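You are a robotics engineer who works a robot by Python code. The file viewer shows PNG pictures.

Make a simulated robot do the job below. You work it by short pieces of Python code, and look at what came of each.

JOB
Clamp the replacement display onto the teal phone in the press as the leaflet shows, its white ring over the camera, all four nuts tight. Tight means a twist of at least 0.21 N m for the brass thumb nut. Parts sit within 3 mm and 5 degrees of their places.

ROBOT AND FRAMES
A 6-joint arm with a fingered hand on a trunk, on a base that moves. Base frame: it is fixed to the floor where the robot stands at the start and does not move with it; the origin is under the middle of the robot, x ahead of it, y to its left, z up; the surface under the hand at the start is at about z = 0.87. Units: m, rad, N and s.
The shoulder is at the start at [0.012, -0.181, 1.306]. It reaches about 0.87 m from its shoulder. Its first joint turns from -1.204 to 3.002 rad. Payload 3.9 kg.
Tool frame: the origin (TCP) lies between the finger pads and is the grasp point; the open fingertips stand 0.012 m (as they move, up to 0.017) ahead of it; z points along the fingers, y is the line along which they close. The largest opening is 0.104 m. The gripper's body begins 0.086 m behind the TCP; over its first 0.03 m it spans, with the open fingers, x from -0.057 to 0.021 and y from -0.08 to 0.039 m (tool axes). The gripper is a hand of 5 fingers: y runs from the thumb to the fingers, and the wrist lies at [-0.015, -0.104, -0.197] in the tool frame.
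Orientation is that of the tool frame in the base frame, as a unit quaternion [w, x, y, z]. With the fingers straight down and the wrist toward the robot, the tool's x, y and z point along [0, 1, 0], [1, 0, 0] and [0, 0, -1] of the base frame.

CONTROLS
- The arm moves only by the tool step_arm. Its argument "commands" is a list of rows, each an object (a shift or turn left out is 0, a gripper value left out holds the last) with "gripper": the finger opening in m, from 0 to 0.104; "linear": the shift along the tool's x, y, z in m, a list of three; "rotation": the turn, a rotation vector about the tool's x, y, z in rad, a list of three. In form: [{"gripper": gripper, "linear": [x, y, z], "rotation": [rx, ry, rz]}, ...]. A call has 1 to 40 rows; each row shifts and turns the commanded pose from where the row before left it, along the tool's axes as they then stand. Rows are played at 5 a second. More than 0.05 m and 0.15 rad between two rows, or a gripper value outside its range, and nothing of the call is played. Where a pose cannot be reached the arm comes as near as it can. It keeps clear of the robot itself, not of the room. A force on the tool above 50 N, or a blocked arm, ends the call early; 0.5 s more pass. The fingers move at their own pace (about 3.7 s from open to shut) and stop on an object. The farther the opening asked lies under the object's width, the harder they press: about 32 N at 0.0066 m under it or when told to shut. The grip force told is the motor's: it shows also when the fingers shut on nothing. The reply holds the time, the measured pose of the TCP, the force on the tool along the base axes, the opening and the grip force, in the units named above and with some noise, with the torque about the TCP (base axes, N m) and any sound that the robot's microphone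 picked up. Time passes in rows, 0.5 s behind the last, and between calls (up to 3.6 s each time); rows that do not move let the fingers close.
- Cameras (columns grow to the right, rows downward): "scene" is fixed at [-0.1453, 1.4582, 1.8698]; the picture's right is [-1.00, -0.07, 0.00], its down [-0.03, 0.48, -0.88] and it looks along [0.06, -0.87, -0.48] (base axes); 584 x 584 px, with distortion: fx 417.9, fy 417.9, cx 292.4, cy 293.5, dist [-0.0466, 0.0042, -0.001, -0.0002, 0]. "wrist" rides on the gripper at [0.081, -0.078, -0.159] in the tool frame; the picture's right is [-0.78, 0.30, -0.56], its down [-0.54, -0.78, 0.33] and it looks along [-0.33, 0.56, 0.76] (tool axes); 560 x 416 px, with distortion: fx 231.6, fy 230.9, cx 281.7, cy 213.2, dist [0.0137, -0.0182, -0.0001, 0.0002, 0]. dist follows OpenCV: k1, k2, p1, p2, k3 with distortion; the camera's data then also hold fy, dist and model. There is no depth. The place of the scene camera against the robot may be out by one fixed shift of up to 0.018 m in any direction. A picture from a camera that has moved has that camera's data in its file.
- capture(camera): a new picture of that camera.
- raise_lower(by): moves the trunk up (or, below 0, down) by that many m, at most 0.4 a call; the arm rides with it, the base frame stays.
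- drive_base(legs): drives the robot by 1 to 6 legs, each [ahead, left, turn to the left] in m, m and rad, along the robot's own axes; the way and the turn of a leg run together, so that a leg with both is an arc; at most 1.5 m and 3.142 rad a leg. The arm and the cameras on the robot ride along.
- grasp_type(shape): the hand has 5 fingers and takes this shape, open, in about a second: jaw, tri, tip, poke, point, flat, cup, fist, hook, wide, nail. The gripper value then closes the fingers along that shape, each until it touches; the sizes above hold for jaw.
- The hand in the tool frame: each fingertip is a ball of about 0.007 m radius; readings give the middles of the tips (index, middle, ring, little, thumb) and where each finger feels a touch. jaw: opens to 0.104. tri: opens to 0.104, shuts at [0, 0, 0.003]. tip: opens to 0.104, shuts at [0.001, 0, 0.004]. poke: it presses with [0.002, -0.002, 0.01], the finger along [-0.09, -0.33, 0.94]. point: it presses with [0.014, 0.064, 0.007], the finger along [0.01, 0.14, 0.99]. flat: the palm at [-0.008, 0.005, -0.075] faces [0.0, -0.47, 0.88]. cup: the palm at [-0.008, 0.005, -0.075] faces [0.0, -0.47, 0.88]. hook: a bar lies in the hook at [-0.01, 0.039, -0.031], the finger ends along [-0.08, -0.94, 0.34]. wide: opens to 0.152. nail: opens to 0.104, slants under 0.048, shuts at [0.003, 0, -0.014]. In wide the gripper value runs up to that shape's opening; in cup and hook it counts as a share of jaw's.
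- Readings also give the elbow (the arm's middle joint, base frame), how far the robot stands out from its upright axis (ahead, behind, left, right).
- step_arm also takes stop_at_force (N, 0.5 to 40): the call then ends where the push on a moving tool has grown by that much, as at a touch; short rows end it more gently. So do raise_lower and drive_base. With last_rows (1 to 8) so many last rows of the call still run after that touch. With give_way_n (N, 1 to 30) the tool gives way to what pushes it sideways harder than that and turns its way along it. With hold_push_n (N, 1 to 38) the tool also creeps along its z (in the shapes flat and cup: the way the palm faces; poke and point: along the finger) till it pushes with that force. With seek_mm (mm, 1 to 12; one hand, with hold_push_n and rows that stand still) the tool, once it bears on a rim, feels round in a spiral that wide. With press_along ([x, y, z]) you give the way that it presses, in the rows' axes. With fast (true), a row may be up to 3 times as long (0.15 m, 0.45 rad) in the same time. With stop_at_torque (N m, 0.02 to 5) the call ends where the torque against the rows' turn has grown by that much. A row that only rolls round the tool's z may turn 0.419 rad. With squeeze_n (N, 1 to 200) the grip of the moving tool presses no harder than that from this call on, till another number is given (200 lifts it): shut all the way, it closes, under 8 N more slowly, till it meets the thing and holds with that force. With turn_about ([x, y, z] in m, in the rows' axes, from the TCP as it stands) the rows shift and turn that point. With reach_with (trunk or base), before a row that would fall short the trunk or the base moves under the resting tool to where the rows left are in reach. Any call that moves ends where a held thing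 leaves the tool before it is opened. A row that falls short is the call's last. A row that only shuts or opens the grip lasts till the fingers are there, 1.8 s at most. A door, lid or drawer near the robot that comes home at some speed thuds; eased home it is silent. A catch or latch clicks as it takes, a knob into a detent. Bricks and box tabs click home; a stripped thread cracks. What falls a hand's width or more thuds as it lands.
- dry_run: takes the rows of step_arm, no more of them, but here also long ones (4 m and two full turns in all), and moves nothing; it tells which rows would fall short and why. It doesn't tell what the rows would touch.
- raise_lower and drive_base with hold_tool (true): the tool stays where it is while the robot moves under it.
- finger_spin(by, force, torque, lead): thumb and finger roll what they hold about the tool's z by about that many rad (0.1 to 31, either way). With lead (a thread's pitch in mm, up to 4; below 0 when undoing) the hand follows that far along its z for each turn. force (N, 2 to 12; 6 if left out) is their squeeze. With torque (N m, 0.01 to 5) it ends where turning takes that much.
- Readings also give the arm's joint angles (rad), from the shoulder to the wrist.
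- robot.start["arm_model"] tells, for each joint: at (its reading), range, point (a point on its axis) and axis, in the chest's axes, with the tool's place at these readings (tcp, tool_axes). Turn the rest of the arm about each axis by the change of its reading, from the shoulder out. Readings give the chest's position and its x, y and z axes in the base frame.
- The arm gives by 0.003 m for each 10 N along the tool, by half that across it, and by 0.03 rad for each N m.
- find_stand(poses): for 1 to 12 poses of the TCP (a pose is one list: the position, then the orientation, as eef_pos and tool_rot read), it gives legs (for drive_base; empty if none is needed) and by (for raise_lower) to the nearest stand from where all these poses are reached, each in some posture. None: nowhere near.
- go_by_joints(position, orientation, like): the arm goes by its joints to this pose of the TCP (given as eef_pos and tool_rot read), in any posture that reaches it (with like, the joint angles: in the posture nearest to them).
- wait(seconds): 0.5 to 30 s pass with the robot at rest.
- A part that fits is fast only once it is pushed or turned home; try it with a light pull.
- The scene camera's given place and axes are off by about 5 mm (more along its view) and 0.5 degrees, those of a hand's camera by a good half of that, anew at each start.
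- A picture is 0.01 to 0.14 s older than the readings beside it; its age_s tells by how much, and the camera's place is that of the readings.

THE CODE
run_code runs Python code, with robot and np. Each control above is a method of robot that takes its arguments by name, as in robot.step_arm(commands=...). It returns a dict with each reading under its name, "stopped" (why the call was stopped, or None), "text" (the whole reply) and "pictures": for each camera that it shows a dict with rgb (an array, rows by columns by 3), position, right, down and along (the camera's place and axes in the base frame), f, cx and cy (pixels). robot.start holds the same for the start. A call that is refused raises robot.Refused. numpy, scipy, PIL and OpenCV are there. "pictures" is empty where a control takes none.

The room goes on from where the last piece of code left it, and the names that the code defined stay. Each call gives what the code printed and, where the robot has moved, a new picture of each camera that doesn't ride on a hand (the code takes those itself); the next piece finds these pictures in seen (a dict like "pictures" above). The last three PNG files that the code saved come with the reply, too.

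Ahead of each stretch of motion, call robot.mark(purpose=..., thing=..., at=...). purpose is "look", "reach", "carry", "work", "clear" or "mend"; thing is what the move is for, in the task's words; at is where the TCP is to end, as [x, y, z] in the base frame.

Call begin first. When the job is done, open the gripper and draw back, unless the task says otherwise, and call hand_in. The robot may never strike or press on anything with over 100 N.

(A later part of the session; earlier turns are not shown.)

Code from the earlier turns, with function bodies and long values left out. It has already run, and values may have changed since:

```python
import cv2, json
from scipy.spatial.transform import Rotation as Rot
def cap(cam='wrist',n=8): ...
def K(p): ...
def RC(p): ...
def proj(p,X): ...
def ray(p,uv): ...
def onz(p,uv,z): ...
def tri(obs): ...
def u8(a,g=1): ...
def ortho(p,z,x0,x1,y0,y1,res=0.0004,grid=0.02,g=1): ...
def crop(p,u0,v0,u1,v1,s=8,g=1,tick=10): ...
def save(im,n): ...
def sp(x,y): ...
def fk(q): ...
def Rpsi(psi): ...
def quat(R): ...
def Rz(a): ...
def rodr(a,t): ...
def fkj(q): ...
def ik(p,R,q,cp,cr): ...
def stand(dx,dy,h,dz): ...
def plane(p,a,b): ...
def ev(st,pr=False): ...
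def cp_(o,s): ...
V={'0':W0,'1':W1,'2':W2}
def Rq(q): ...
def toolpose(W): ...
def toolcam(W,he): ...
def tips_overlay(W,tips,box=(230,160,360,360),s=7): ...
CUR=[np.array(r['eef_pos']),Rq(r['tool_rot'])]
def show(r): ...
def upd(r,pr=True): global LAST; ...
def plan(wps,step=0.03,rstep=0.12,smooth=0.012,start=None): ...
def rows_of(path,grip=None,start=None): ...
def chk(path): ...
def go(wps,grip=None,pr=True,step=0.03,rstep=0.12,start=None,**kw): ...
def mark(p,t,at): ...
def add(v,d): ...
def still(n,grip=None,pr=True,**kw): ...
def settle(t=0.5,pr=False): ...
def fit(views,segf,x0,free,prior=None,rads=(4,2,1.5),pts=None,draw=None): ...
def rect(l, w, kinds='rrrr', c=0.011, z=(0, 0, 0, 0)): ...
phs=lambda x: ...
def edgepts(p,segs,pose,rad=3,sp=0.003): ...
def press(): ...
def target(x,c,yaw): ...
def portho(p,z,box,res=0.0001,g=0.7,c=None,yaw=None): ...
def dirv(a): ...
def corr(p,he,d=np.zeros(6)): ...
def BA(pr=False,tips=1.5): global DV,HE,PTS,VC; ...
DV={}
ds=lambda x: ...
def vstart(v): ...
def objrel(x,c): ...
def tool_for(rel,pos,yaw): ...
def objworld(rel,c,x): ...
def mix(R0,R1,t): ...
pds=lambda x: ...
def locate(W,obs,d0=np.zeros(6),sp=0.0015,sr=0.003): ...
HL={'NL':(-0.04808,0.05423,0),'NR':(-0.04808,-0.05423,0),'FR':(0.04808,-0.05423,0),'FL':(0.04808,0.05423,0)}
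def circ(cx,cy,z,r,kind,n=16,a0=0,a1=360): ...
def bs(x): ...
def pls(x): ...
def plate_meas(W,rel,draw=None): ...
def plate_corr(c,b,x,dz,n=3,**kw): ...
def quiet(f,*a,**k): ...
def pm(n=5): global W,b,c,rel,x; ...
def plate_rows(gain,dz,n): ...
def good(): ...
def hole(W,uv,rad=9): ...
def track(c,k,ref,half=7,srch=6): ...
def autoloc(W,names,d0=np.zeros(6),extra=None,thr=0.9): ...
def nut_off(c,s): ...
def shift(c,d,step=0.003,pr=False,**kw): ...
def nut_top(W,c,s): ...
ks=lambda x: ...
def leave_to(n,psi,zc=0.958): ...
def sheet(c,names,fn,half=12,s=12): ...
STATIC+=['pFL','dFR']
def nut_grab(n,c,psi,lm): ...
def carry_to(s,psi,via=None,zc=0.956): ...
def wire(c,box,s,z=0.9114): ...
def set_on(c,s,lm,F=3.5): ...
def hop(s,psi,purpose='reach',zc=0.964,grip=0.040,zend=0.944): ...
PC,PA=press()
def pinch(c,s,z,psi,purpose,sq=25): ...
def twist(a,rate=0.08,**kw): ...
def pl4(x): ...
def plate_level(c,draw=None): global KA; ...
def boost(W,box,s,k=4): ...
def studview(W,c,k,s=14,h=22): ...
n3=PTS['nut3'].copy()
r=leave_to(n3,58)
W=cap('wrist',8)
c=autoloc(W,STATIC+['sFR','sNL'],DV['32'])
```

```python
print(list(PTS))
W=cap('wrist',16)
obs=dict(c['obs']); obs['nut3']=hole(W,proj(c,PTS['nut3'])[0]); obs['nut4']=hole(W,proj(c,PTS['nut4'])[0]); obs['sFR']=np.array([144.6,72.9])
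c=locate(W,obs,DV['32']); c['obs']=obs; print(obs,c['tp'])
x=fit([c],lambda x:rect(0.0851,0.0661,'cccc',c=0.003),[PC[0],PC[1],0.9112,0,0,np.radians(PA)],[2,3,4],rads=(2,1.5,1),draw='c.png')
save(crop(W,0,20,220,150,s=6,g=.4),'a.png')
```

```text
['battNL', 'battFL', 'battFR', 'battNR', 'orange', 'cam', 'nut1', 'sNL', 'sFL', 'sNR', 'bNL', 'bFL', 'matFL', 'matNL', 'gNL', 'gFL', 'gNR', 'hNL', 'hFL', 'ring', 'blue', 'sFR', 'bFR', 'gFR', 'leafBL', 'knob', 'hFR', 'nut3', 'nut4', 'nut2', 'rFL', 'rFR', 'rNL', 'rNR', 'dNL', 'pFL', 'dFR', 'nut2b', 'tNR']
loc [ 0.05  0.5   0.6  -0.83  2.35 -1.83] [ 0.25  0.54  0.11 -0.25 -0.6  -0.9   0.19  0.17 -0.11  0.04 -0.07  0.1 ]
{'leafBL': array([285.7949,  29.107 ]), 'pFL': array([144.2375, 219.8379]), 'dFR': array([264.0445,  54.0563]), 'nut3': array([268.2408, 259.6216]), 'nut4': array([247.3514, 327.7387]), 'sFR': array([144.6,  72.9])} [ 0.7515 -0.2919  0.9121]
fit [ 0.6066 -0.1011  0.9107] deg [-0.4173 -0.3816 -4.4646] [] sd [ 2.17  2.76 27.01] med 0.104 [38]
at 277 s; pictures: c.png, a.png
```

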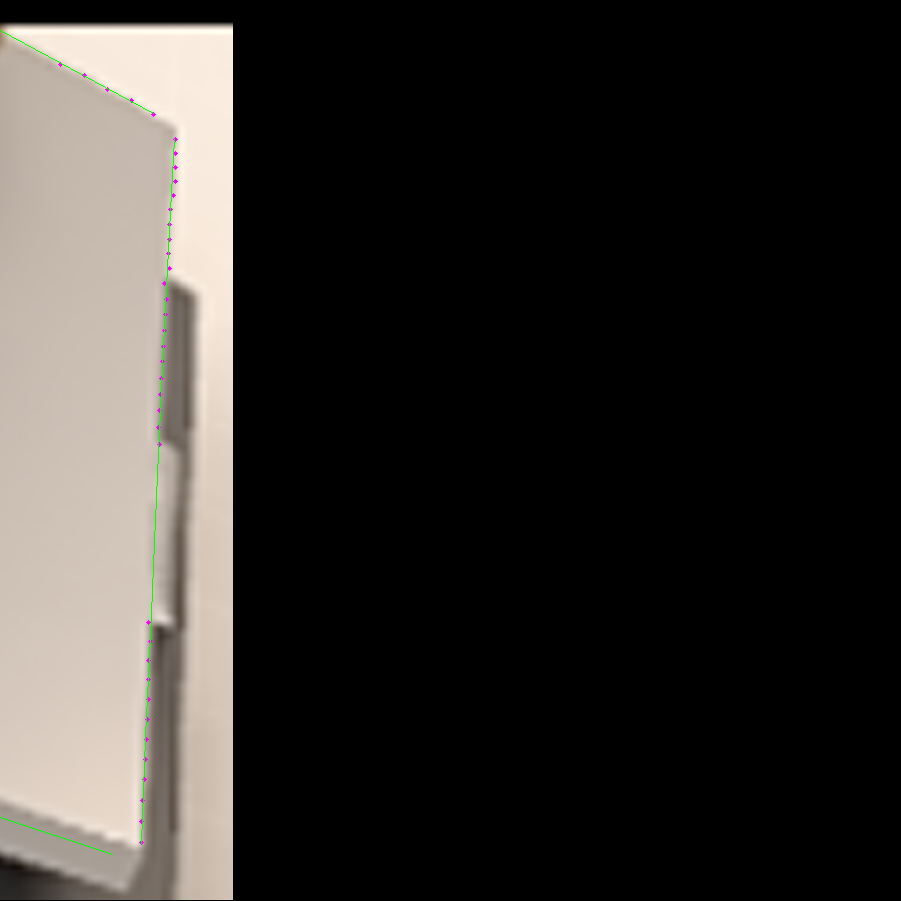

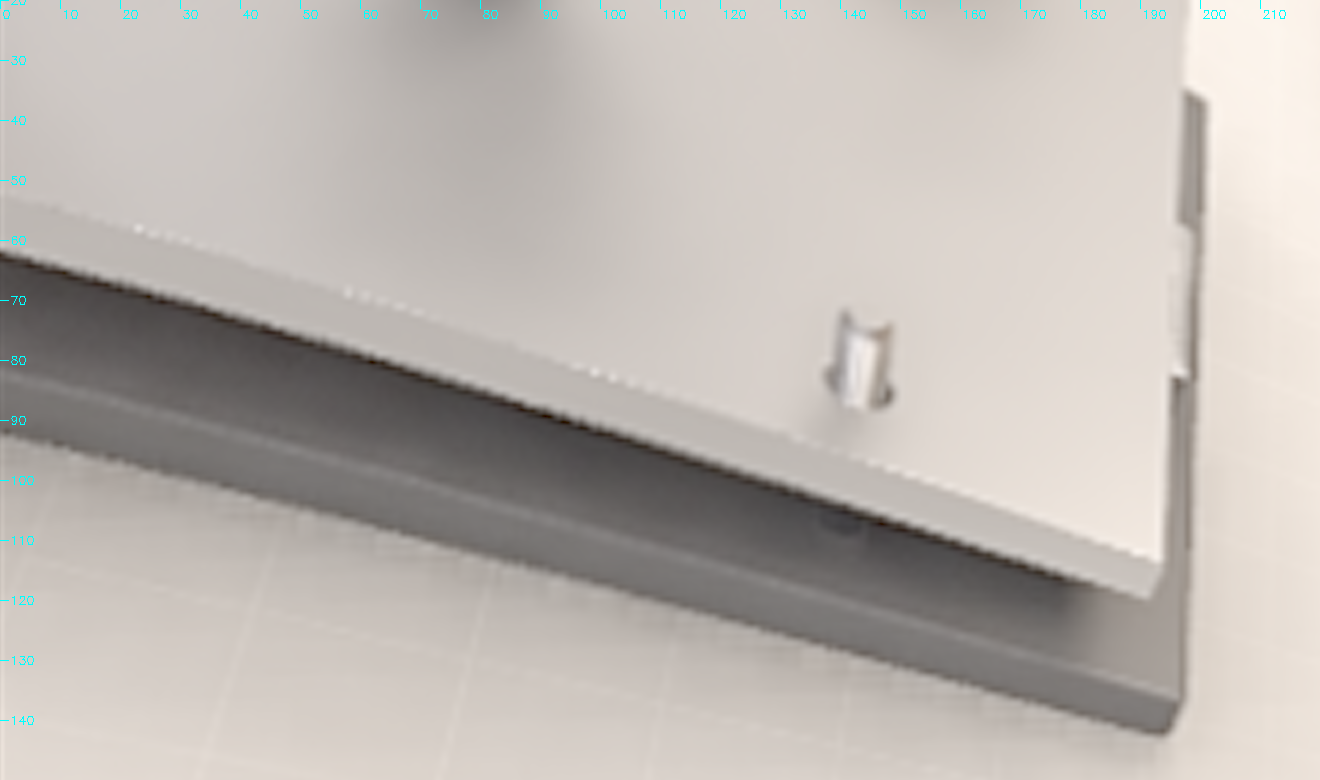

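```python
def zof(c,xy,uv):
    zs=np.linspace(0.87,0.95,801); U=proj(c,np.c_[np.full(801,xy[0]),np.full(801,xy[1]),zs]); e=np.linalg.norm(U-uv,axis=1); return round(zs[e.argmin()],4),round(e.min(),2)
RP=Rz(np.radians(PA)); cor=(RP@[0.0851,-0.0661,0])[:2]+PC[:2]
print('hole',zof(c,PTS['sFR'],[143.2,84.8]),'stud base',zof(c,PTS['sFR'],[140.2,106.5]),PTS['bFR'],PTS['hFR'])
print('corner top',zof(c,cor,[193.6,114.3]),'bot',zof(c,cor,[191.8,119.8]))
save(wire(c,(0,20,220,150),6),'a.png')
V['35']=W
for v in ['27','28','31','32']:
    cc=VC[v]; print(v,cc['position'],proj(cc,PTS['sFR']),proj(cc,[*cor,0.911]))
```

```text
hole (np.float64(0.9133), np.float64(0.25)) stud base (np.float64(0.8894), np.float64(0.12)) [ 0.6956 -0.1757  0.8891] [ 0.6415 -0.3547  0.8951]
corner top (np.float64(0.9135), np.float64(0.54)) bot (np.float64(0.9067), np.float64(0.14))
27 [ 0.5214 -0.1636  1.1264] [[273.701  337.9346]] [[294.2143 359.4646]]
28 [ 0.6238 -0.0799  1.072 ] [[201.5042 455.2881]] [[257.9932 431.3848]]
31 [ 0.6615 -0.2181  1.0699] [[ 73.3803 198.8047]] [[154.0795 225.3199]]
32 [ 0.5773 -0.2865  1.0699] [[248.2661 143.4803]] [[276.7742 175.8816]]
at 277 s; pictures: a.png
```

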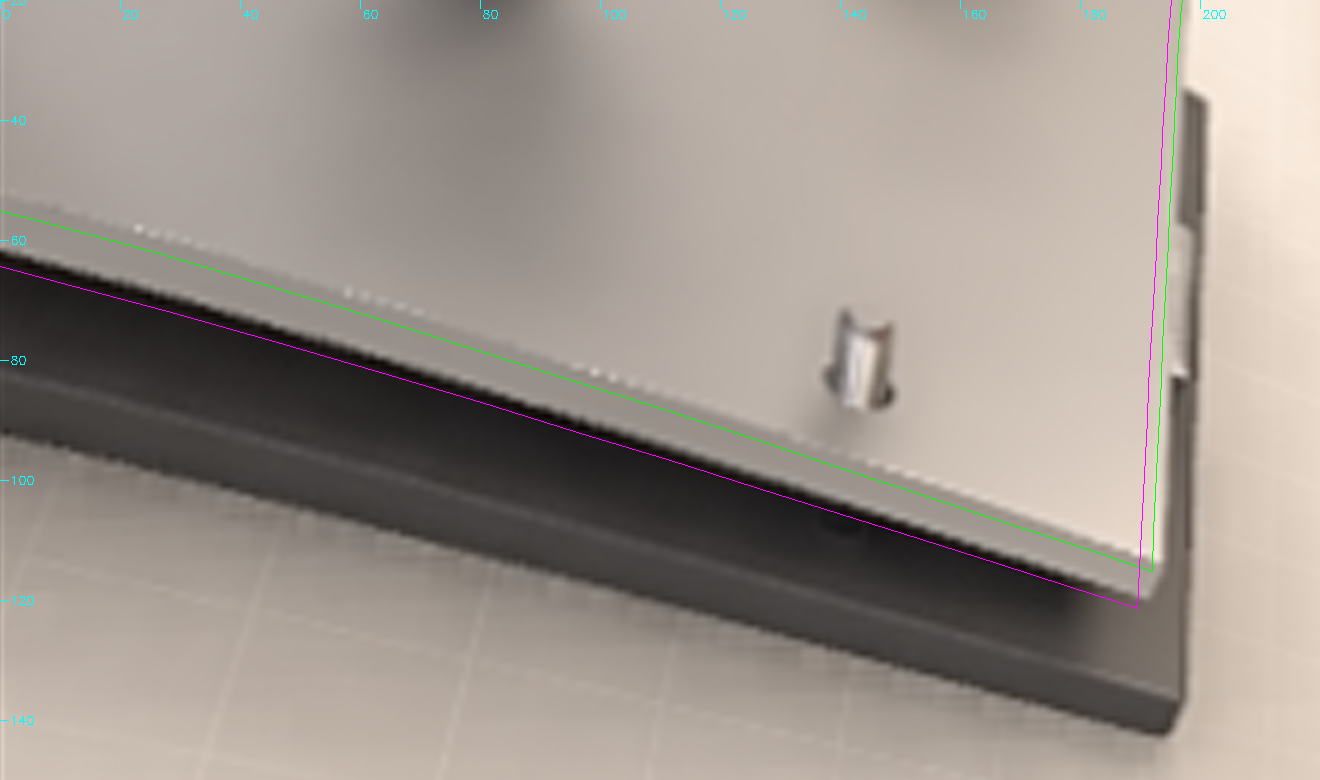

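```python
def sv(cc,k,s=14,h=18):
    u=proj(cc,PTS[k]-[0,0,0.006])[0]; u0,v0=int(u[0])-h,int(u[1])-h
    im=crop(cc,u0,v0,u0+2*h,v0+2*h,s=s,g=.9); a=np.linspace(0,2*np.pi,60)
    for z,r_,col in [(0.924,0.003,(0,255,0)),(0.911,0.004,(255,0,255))]:
        U=proj(cc,np.c_[PTS[k][0]+r_*np.cos(a),PTS[k][1]+r_*np.sin(a),np.full(60,z)])
        cv2.polylines(im,[np.round((U-[u0,v0])*s).astype(np.int32)],True,col,1)
    return im
save(np.hstack([sv(VC['31'],'sFR'),sv(VC['32'],'sFR'),sv(c,'sFR')]),'a.png')
save(wire(VC['31'],(0,60,260,280),5),'b.png')
save(wire(VC['32'],(60,40,320,220),5),'c.png')
```

```text
at 277 s; pictures: a.png, b.png, c.png
```

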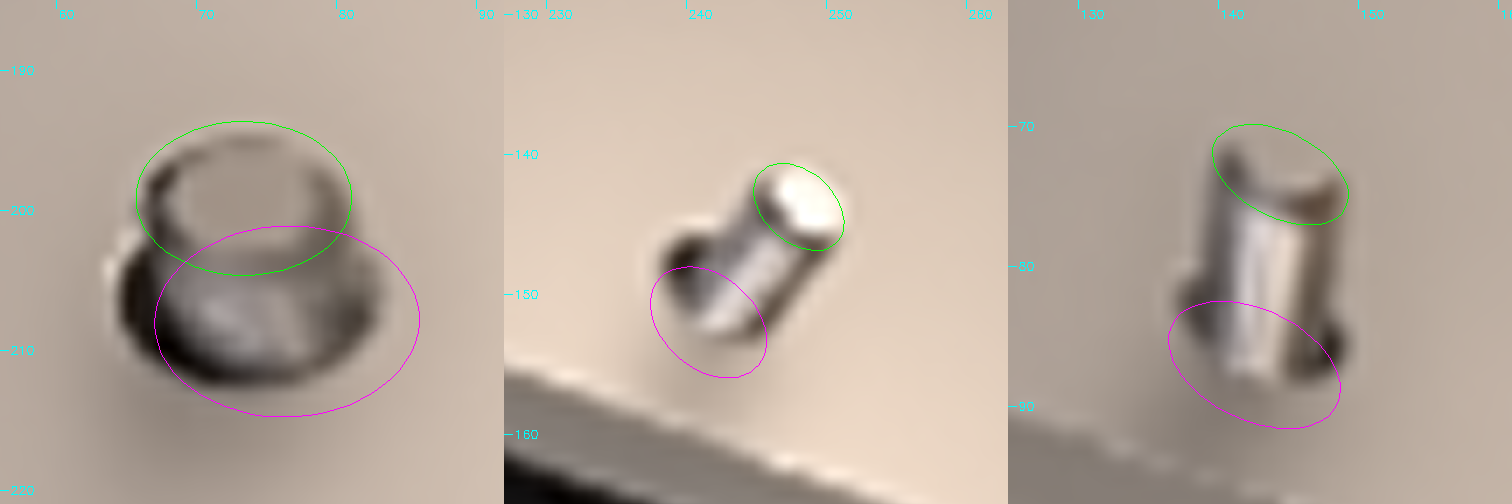

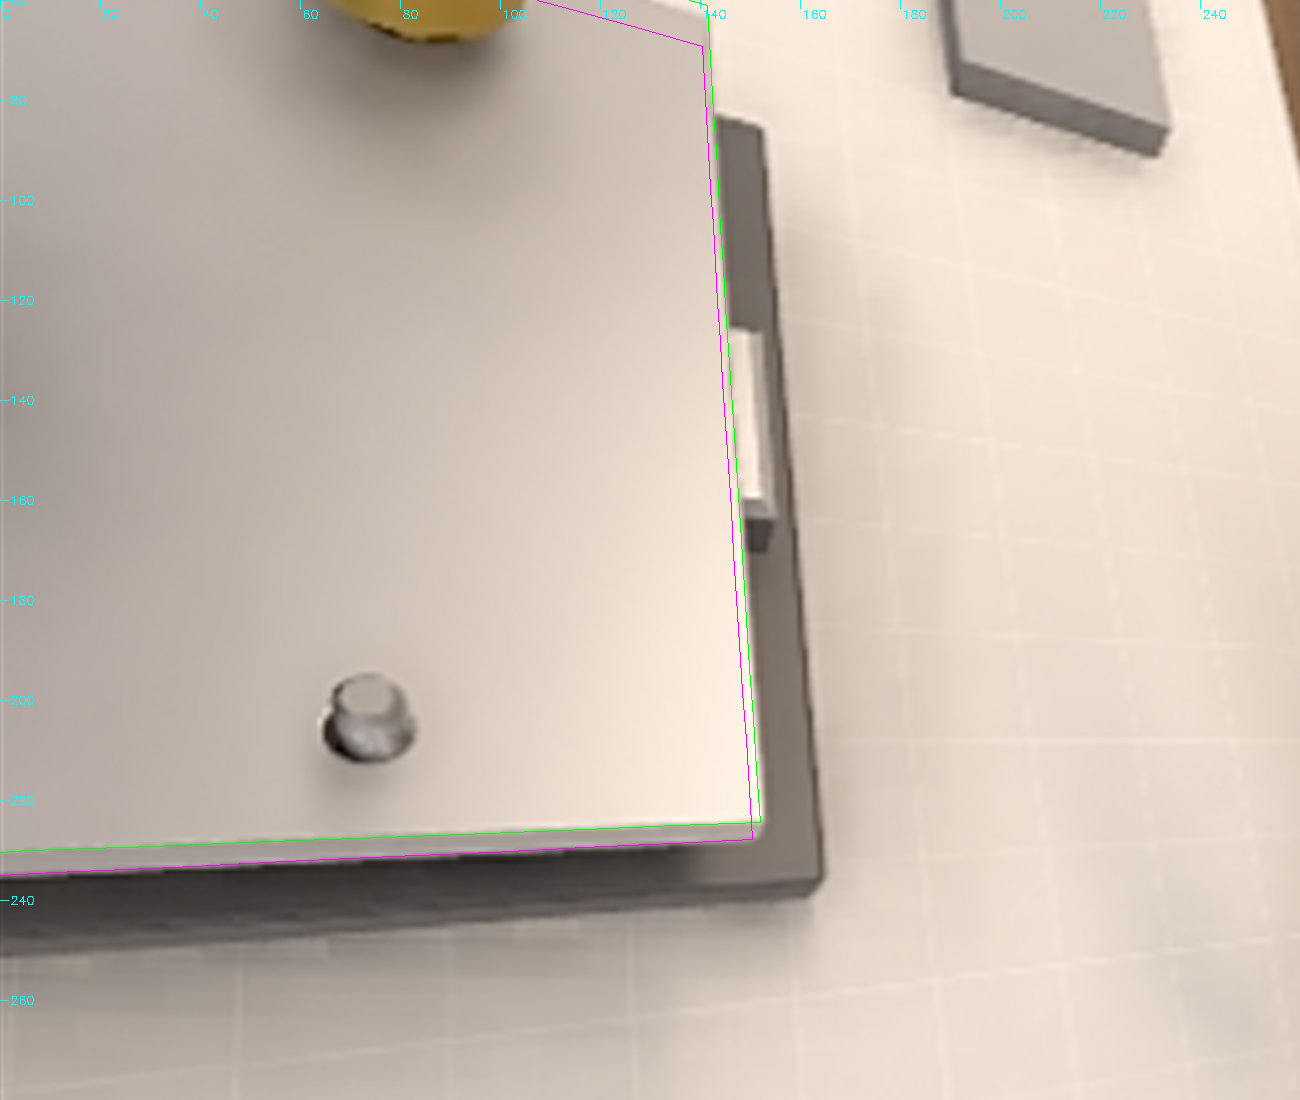

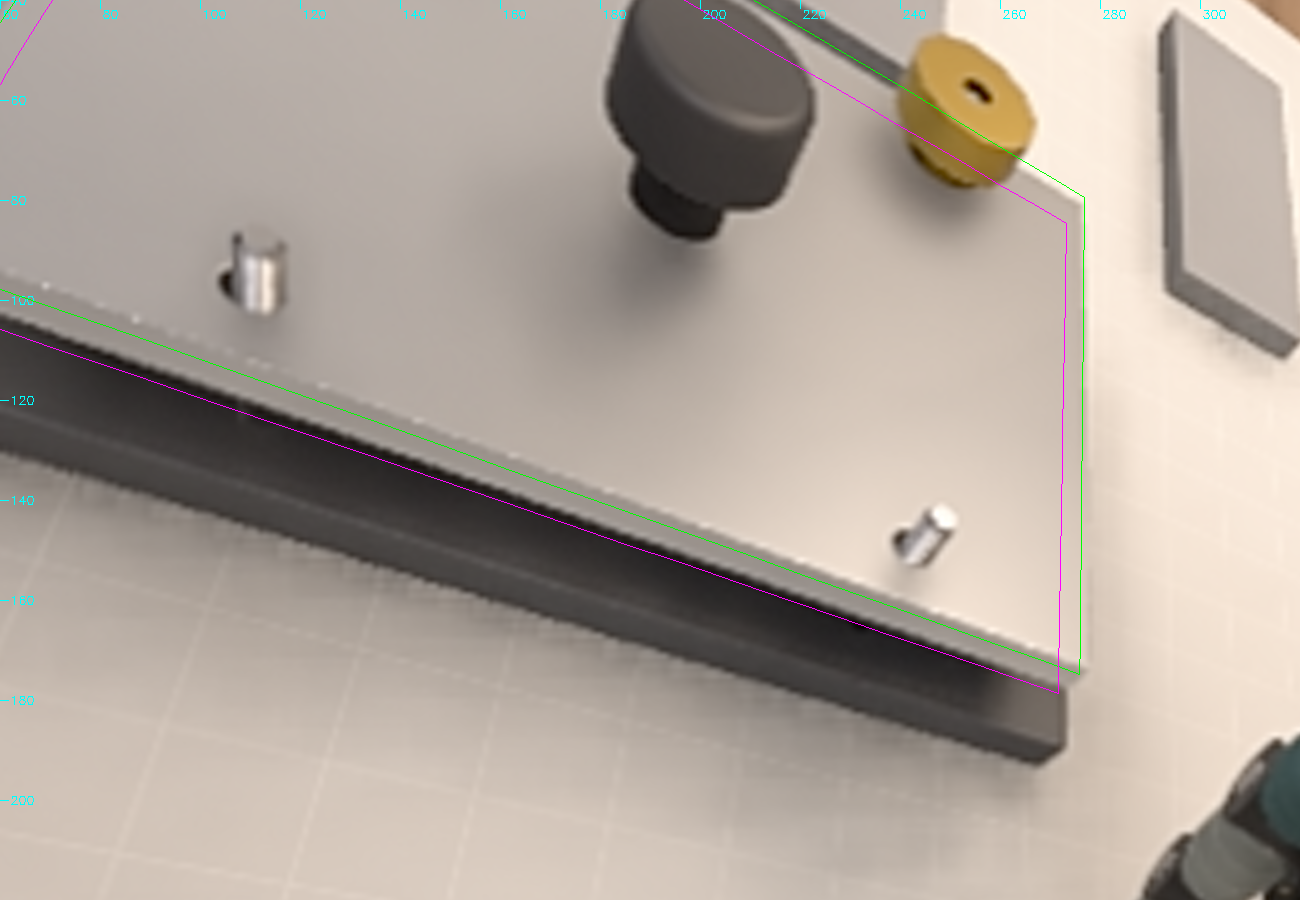

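```python
add('35',c['obs']); DV['35']=c['d']; VC['35']=c
n=onz(c,c['obs']['nut3'],0.8935)[0]; print(n)
cg,NT,NB=nut_grab(n,c,50,STATIC+['sFR','nut4'])
print(NT,NB)
```

```text
[ 0.7495 -0.2926  0.8935]
['pFL', 'dFR', 'sFR']
loc [ 1.23  0.24 -0.42  2.76  3.03  1.69] [-0.12  0.04 -0.13 -0.15  0.19  0.04]
None nut in tool [-0.4776  0.2859 -0.8061] [282.6637 254.4561]
stopped None t 281.4 pos [0.7476, -0.2925, 0.895] psi 49.87 z [ 0.0039  0.005  -1.    ] F [-0.5, -0.5, 0.4] T [-0.01, -0.01, -0.02] w 0.0228 8.8
    mean force: [-0.07, -0.1, -0.25]
    fingertips: [[0.0002, 0.0164, 0.0037], [-0.0082, -0.0023, -0.0596], [-0.0254, -0.004, -0.0655], [-0.0369, -0.0055, -0.0709], [-0.0002, -0.0193, 0.003]]
    touch: [[-0.0003, 0.012, 0.004], -, -, -, [-0.0004, -0.0129, 0.0036]]
    joint angles: [0.571, 0.661, 0.0, 1.082, 1.051, -1.306, -0.901]
    joints allow a turn about the tool's z of: [2.618, -0.349]
['pFL', 'dFR']
loc [ 1.43  0.66 -0.11  3.05  3.    3.72] [ 0.02  0.   -0.03 -0.02]
nut in tool [-0.5503  0.4952  0.7897] [281.7348 254.6372]
[-0.0006  0.0005  0.0008] [-0.0006  0.0004  0.0161]
at 281 s; pictures: scene, b.png
```

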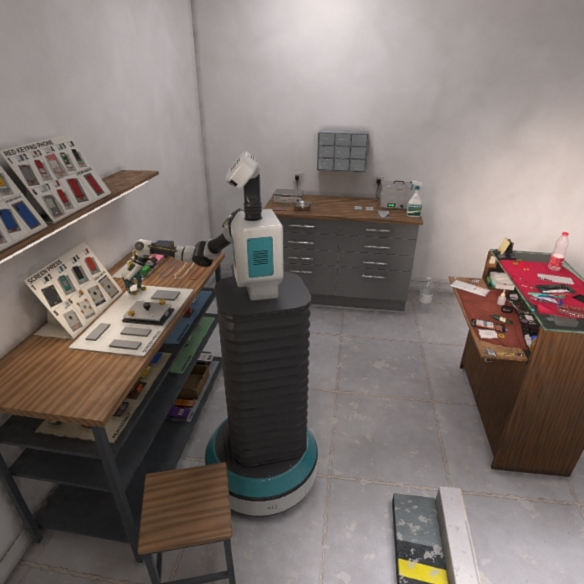

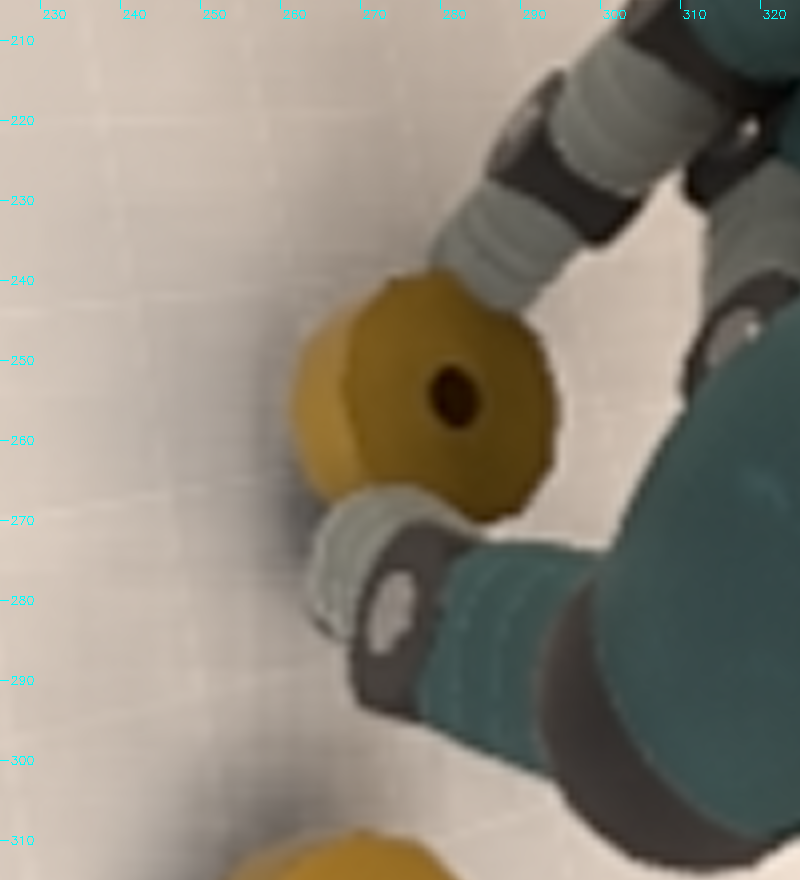

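```python
r=carry_to(PTS['sFR'],60)
W=cap('wrist',10); c=autoloc(W,STATIC+['sNL','sFR'],DV['34'])
print(hole(W,[281.7,254.6])); d=nut_off(c,PTS['sFR'])
save(crop(W,0,0,560,416,s=2.5,g=.8),'a.png')
sheet(c,STATIC+['sFR','sNL','nut4'],'b.png')
x=plate_level(c,'c.png')
```

```text
stopped None t 284.9 pos [0.6494, -0.1602, 0.9478] psi 60.09 z [ 0.0058 -0.0015 -1.    ] F [0.3, 0.8, -0.7] T [-0.01, -0.03, 0.04] w 0.0228 8.9
    fingertips: [[0.0002, 0.0164, 0.0037], [-0.0082, -0.0023, -0.0596], [-0.0254, -0.004, -0.0655], [-0.0369, -0.0055, -0.0709], [-0.0002, -0.0193, 0.003]]
    touch: [[0.0001, 0.013, 0.0042], -, -, -, [-0.0003, -0.0135, 0.0037]]
    joint angles: [0.26, 0.611, 0.0, 1.831, 1.004, -1.471, -0.522]
    joints allow a turn about the tool's z of: [2.618, -0.873]
    err mm [ 0.7865 -0.8882 -0.2   ] rot mrad [-7.1223 -2.7949  1.6018]
['rNL', 'rNR', 'rFL', 'rFR', 'dNL', 'matFL', 'leafBL', 'pFL']
loc [-0.01 -0.26  1.2   0.14  1.4  -1.43] [-0.97  0.16  0.59 -0.34  0.    0.32 -0.53 -0.19  0.37 -0.06  0.03 -0.18 -0.01  1.1   0.1   0.  ]
[281.981  257.3916]
nut bottom - stud [-0.82 -0.82  6.95]
fit [ 0.6067 -0.1015  0.9136] deg [-1.2936  0.5965 -4.4127] [] sd [0.03 0.05 0.11 1.74 1.74 0.52] med 0.146 [188]
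{'NL': 0.9128, 'NR': 0.9153, 'FR': 0.9144, 'FL': 0.9119}
at 285 s; pictures: scene, a.png, b.png, c.png
```

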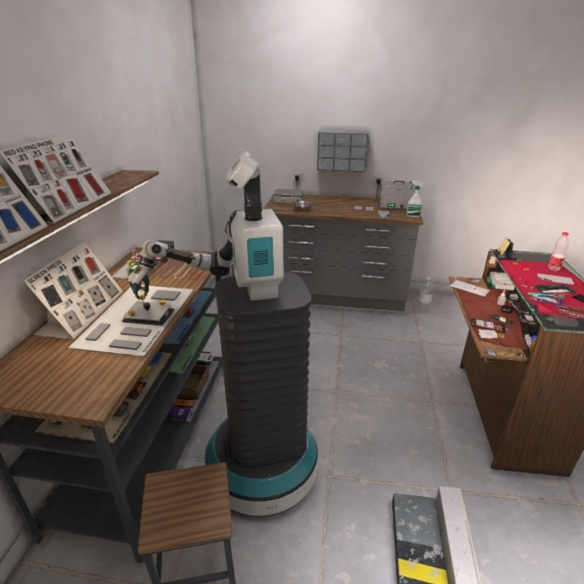

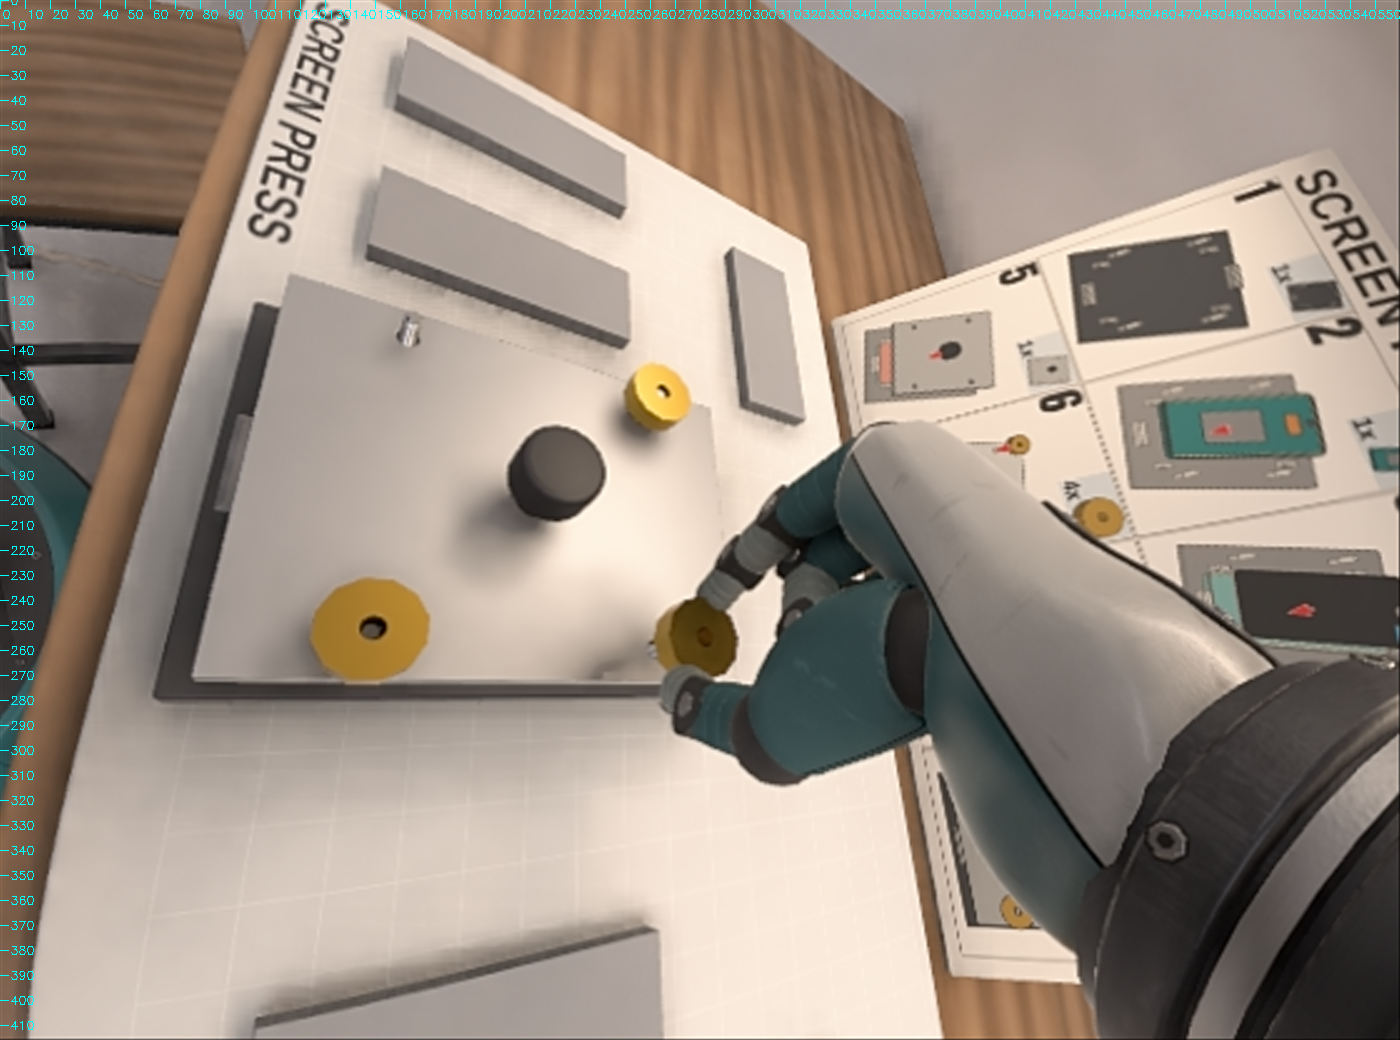

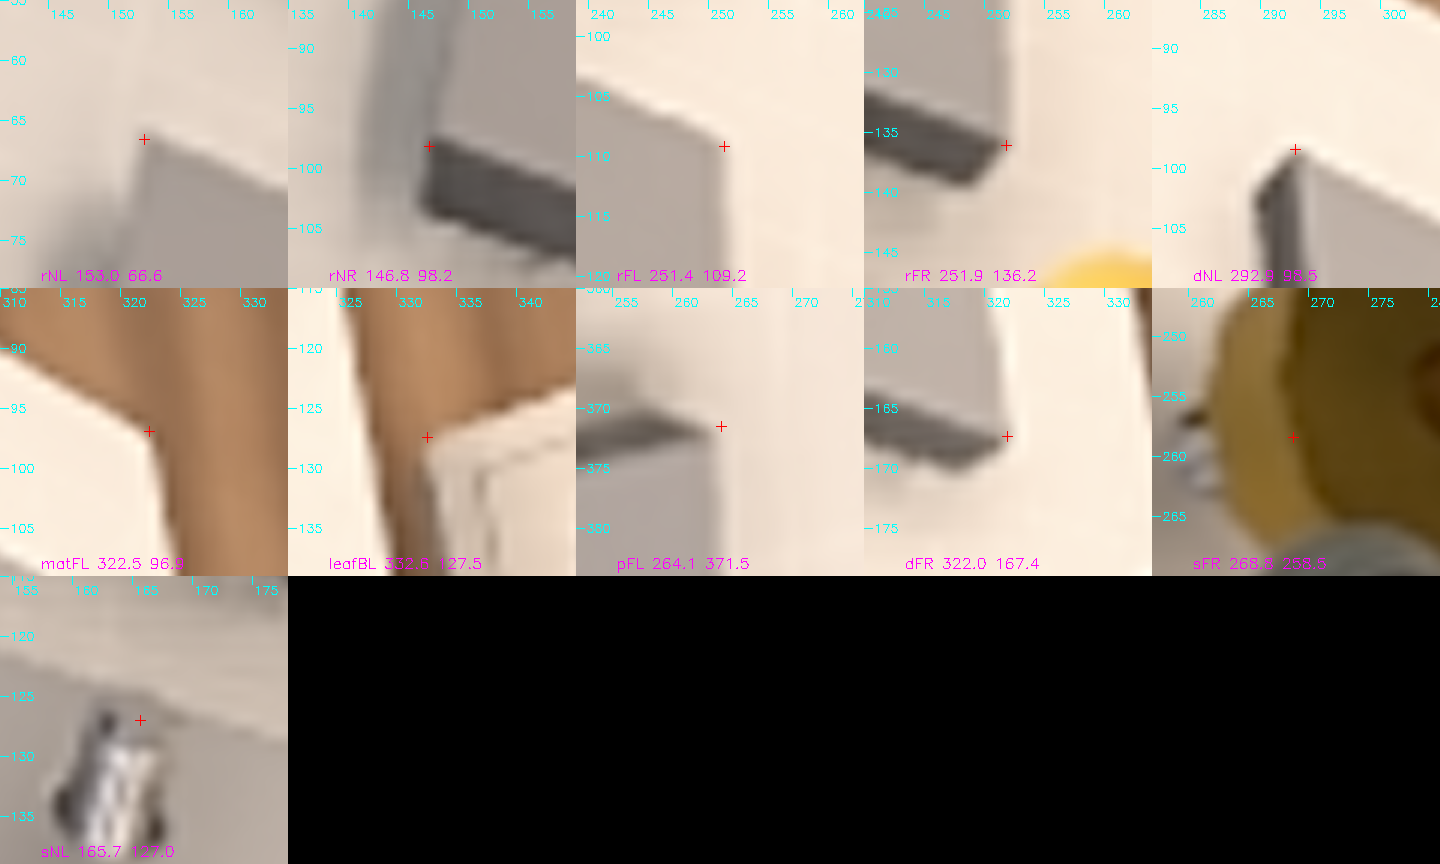

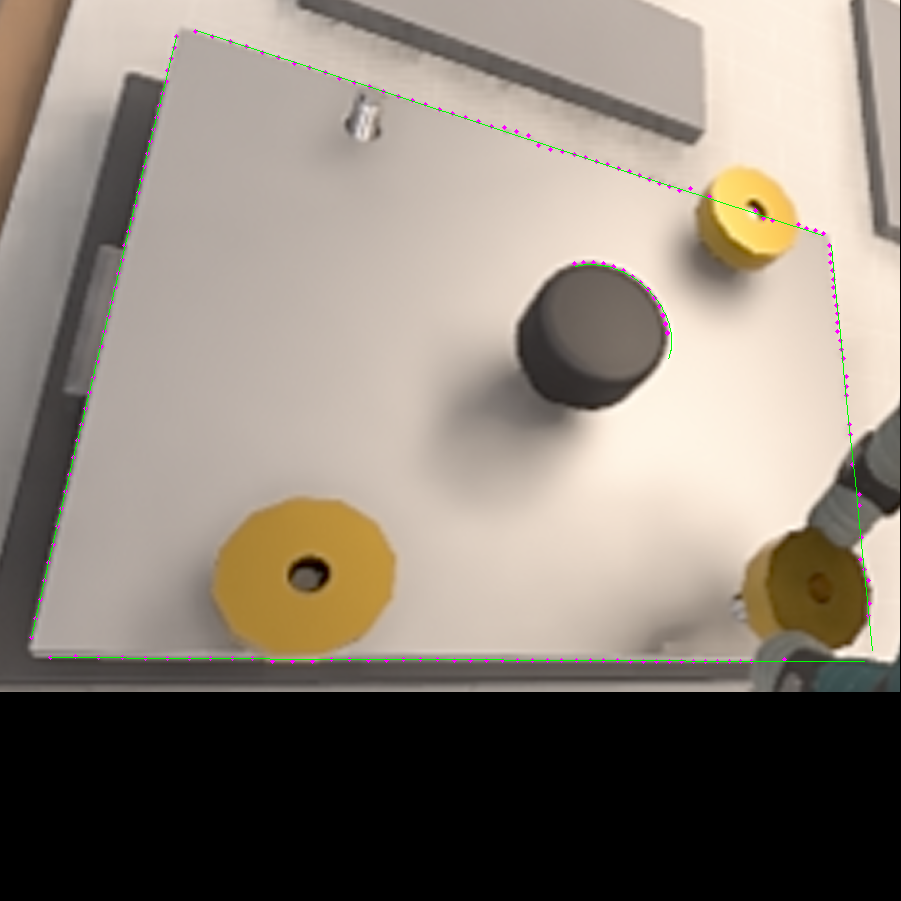

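```python
W=cap('wrist',16)
obs=dict(c['obs']); obs['rNL']=np.array([153.1,66.2]); obs['rNR']=np.array([147.0,97.8]); obs['leafBL']=np.array([332.4,127.2]); obs['sNL']=np.array([164.9,127.3]); obs['dFR']=np.array([321.9,167.6]); obs['pFL']=np.array([263.6,371.7])
c=locate(W,obs,np.zeros(6)); c['obs']=obs; d=nut_off(c,PTS['sFR'])
def circ_im(cc,items,ctr,h=26,s=10,g=.8):
    u=proj(cc,ctr)[0]; u0,v0=int(u[0])-h,int(u[1])-h
    im=crop(cc,u0,v0,u0+2*h,v0+2*h,s=s,g=g); a=np.linspace(0,2*np.pi,60)
    for z,r_,col in items:
        U=proj(cc,np.c_[ctr[0]+r_*np.cos(a),ctr[1]+r_*np.sin(a),np.full(60,z)])
        cv2.polylines(im,[np.round((U-[u0,v0])*s).astype(np.int32)],True,col,1)
    return im
G,M_,B_=(0,255,0),(255,0,255),(0,0,255)
save(np.hstack([circ_im(c,[(0.924,0.003,G),(0.9287,0.0135,M_),(0.9287,0.0032,M_)],PTS['sNR']),circ_im(c,[(0.924,0.003,G),(0.9273,0.0135,M_),(0.9273,0.0032,M_)],PTS['sFL']),circ_im(c,[(0.924,0.003,G),(0.913,0.003,M_),(0.913,0.004,B_)],PTS['sFR'])]),'a.png')
```

```text
loc [ 0.08  0.03  1.43 -2.2  -0.78 -1.01] [-0.17  0.09 -0.35  0.14 -0.    0.28 -0.58 -0.17  0.39 -0.06  0.04 -0.14  0.18  0.4   0.02 -0.02  0.7  -0.26 -0.06 -0.06]
nut bottom - stud [-0.69 -0.57  7.18]
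at 285 s; pictures: a.png
```

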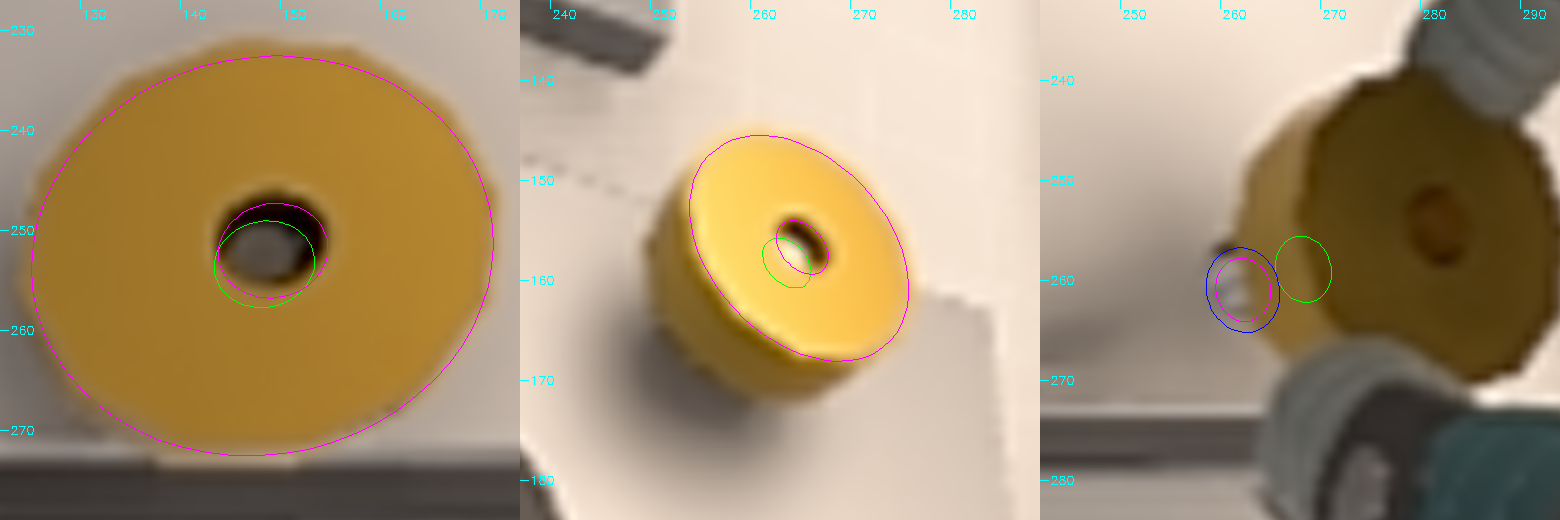

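```python
obs['sNR']=np.array([148.3,252.4]); obs['sFL']=proj(c,PTS['sFL'])[0]+[0,-0.4]
c=locate(W,obs,np.zeros(6)); c['obs']=obs; d=nut_off(c,PTS['sFR'])
# store with self-consistent marks so tracking carries this pose over
V['36']=W; DV['36']=c['d']; VC['36']=c; add('36',{k:proj(c,PTS[k])[0] for k in obs})
LMR=[k for k in obs]
c=set_on(c,PTS['sFR'],LMR)
```

```text
loc [ 0.28 -0.38  1.15  0.16  0.32  0.05] [-0.09  0.13 -0.29  0.04 -0.02  0.25 -0.6  -0.28  0.37 -0.01  0.03 -0.03  0.2   0.44  0.05 -0.16  0.63 -0.65 -0.02 -0.15 -0.04  0.24 -0.06  0.09]
nut bottom - stud [-0.52 -0.95  6.9 ]
nut bottom - stud [-0.52 -0.95  6.9 ]
['rNL', 'rNR', 'rFL', 'rFR', 'dNL', 'matFL', 'leafBL', 'pFL', 'sNL', 'sNR', 'sFL']
loc [ 0.5   0.18  1.38  2.26 -0.76  1.27] [ 0.13  0.08 -0.17  0.01  0.04  0.02  0.03 -0.03  0.01 -0.2  -0.03  0.06 -0.03 -0.01 -0.07  0.02  0.02 -0.01  0.04  0.03 -0.   -0.04]
nut bottom - stud [-0.85  0.27  2.05]
None
stopped None t 288.9 pos [0.6501, -0.1602, 0.9315] psi 60.09 z [ 0.0063  0.0004 -1.    ] F [0.5, 2.0, 1.6] T [0.0, -0.04, 0.0] w 0.0227 8.9
    mean force: [0.07, 1.58, 1.43]
    fingertips: [[0.0002, 0.0186, 0.0041], [-0.0082, -0.0023, -0.0596], [-0.0254, -0.004, -0.0655], [-0.0369, -0.0055, -0.0709], [-0.0006, -0.0183, 0.0022]]
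    touch: [[-0.0007, 0.0133, 0.0043], -, -, -, [0.0001, -0.0127, 0.0021]]
    joint angles: [0.25, 0.585, 0.0, 1.796, 0.983, -1.447, -0.559]
['rNL', 'rNR', 'rFL', 'rFR', 'dNL', 'matFL', 'leafBL', 'pFL', 'sNL', 'sNR', 'sFL']
loc [ 0.47  0.2   0.76 -0.22 -0.72  0.16] [ 0.19  0.22 -0.06 -0.11 -0.23  0.01  0.03 -0.12  0.1  -0.01  0.13  0.01 -0.13  0.13  0.11 -0.1   0.07 -0.19 -0.09  0.19 -0.12 -0.  ]
nut bottom - stud [ 0.48 -0.17 -9.7 ]
nut top z 0.9313 res 0.07 tcp [ 0.6499 -0.1592  0.9308] stud in tool [-0.1  0.4  6.4]
at 289 s; pictures: scene, b.png
```

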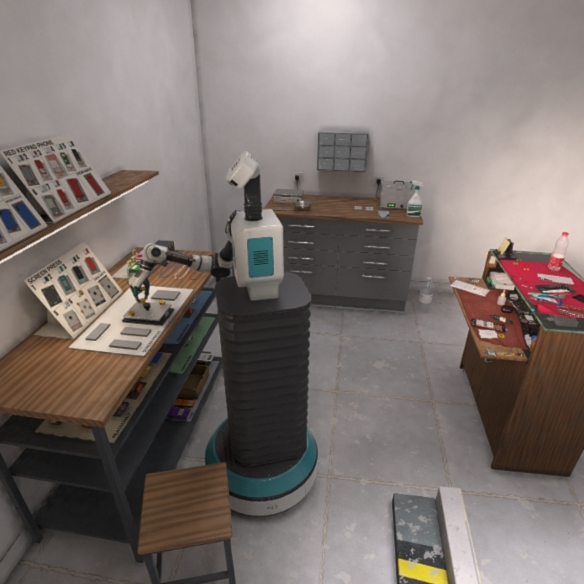

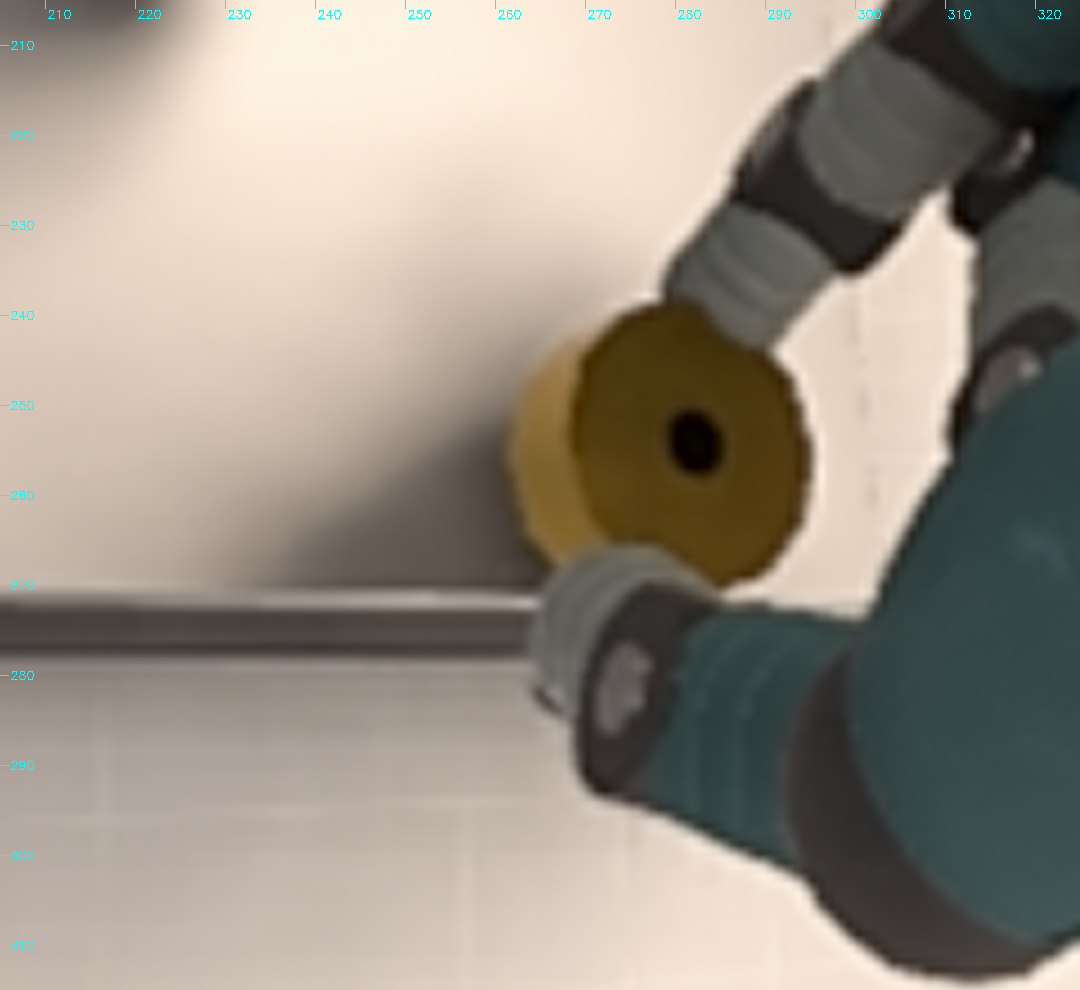

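```python
def plate2(c,draw=None,th=0.0075):
    global KA
    v=PC-c['position']; KA=np.degrees(np.arctan2(v[1],v[0]))-PA
    q=Rz(np.radians(PA)).T@(c['position']-PC); z=(-th*(q[0]<-0.0851),-th*(q[1]<-0.0661),-th*(q[0]>0.0851),-th*(q[1]>0.0661))
    x=fit([c],lambda x:rect(0.0851,0.0661,'cccc',c=0.003,z=z)+circ(0,0,0.028,0.0148,'-',n=16,a0=KA-70,a1=KA+70),[0.606,-0.101,0.9118,0,0,np.radians(PA)],[0,1,2,3,4,5],rads=(2.5,1.5,1),draw=draw,prior=[(0,PC[0],0.0008),(1,PC[1],0.0008)])
    R=Rot.from_rotvec(x[3:6]).as_matrix(); print({k:round(float((R@np.array(v)+x[:3])[2]),4) for k,v in HL.items()}); return x
plate2(c); cb=c
mark('work','brass thumb nut',CUR[0]-[0,0,0.003])
r=upd(robot.finger_spin(by=20,force=6,torque=0.05,lead=1.0)); print(r['text'].split('\n')[-4:])
W=cap('wrist',10); c=autoloc(W,LMR,c['d']); plate2(c,'c.png'); nut_top(W,c,PTS['sFR']); save(crop(W,0,0,560,416,s=2.5,g=.8),'a.png')
```

```text
fit [ 0.6068 -0.1006  0.9118] deg [-0.2722  0.0867 -4.4286] [] sd [0.02 0.04 0.07 1.08 1.05 0.47] med 0.119 [186]
{'NL': 0.9117, 'NR': 0.9122, 'FR': 0.912, 'FL': 0.9115}
stopped None t 342.4 pos [0.6476, -0.1598, 0.9279] psi 60.09 z [ 0.0058 -0.0015 -1.    ] F [-0.2, 0.3, 0.6] T [0.02, 0.0, -0.02] w 0.0289 0.0
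    fingertips: [[0.0067, 0.0209, 0.0039], [-0.0079, -0.0028, -0.0513], [-0.0252, -0.0049, -0.0599], [-0.0368, -0.0069, -0.0653], [-0.0058, -0.0203, 0.0029]]
    joint angles: [0.244, 0.581, 0.0, 1.792, 0.977, -1.443, -0.565]
    fingers rolled: 19.949
    strokes: 27
['chest position: [0.0731, -0.0056, 1.3063]', 'chest axes: [[0.956, 0.2934, -0.0078], [-0.2934, 0.956, 0.0032], [0.0084, -0.0008, 1.0]]', 'fingers rolled: 19.949', 'strokes: 27']
['rNL', 'rNR', 'rFL', 'rFR', 'dNL', 'matFL', 'leafBL', 'pFL', 'sNR', 'sFL']
loc [ 0.53  0.16  0.47  0.7   0.86 -1.54] [ 0.09 -0.   -0.11 -0.22 -0.19  0.3   0.12 -0.17  0.1  -0.05  0.14  0.14 -0.02  0.15  0.17 -0.23 -0.1   0.15 -0.09  0.04]
fit [ 0.6068 -0.1008  0.9117] deg [-0.2885  0.0641 -4.4503] [] sd [0.02 0.04 0.06 1.05 0.96 0.44] med 0.106 [193]
{'NL': 0.9115, 'NR': 0.912, 'FR': 0.9119, 'FL': 0.9114}
nut top z 0.9281 res 0.36 tcp [ 0.6493 -0.1596  0.9269] stud in tool [-0.4  1.   2.5]
at 342 s; pictures: scene, c.png, a.png
```

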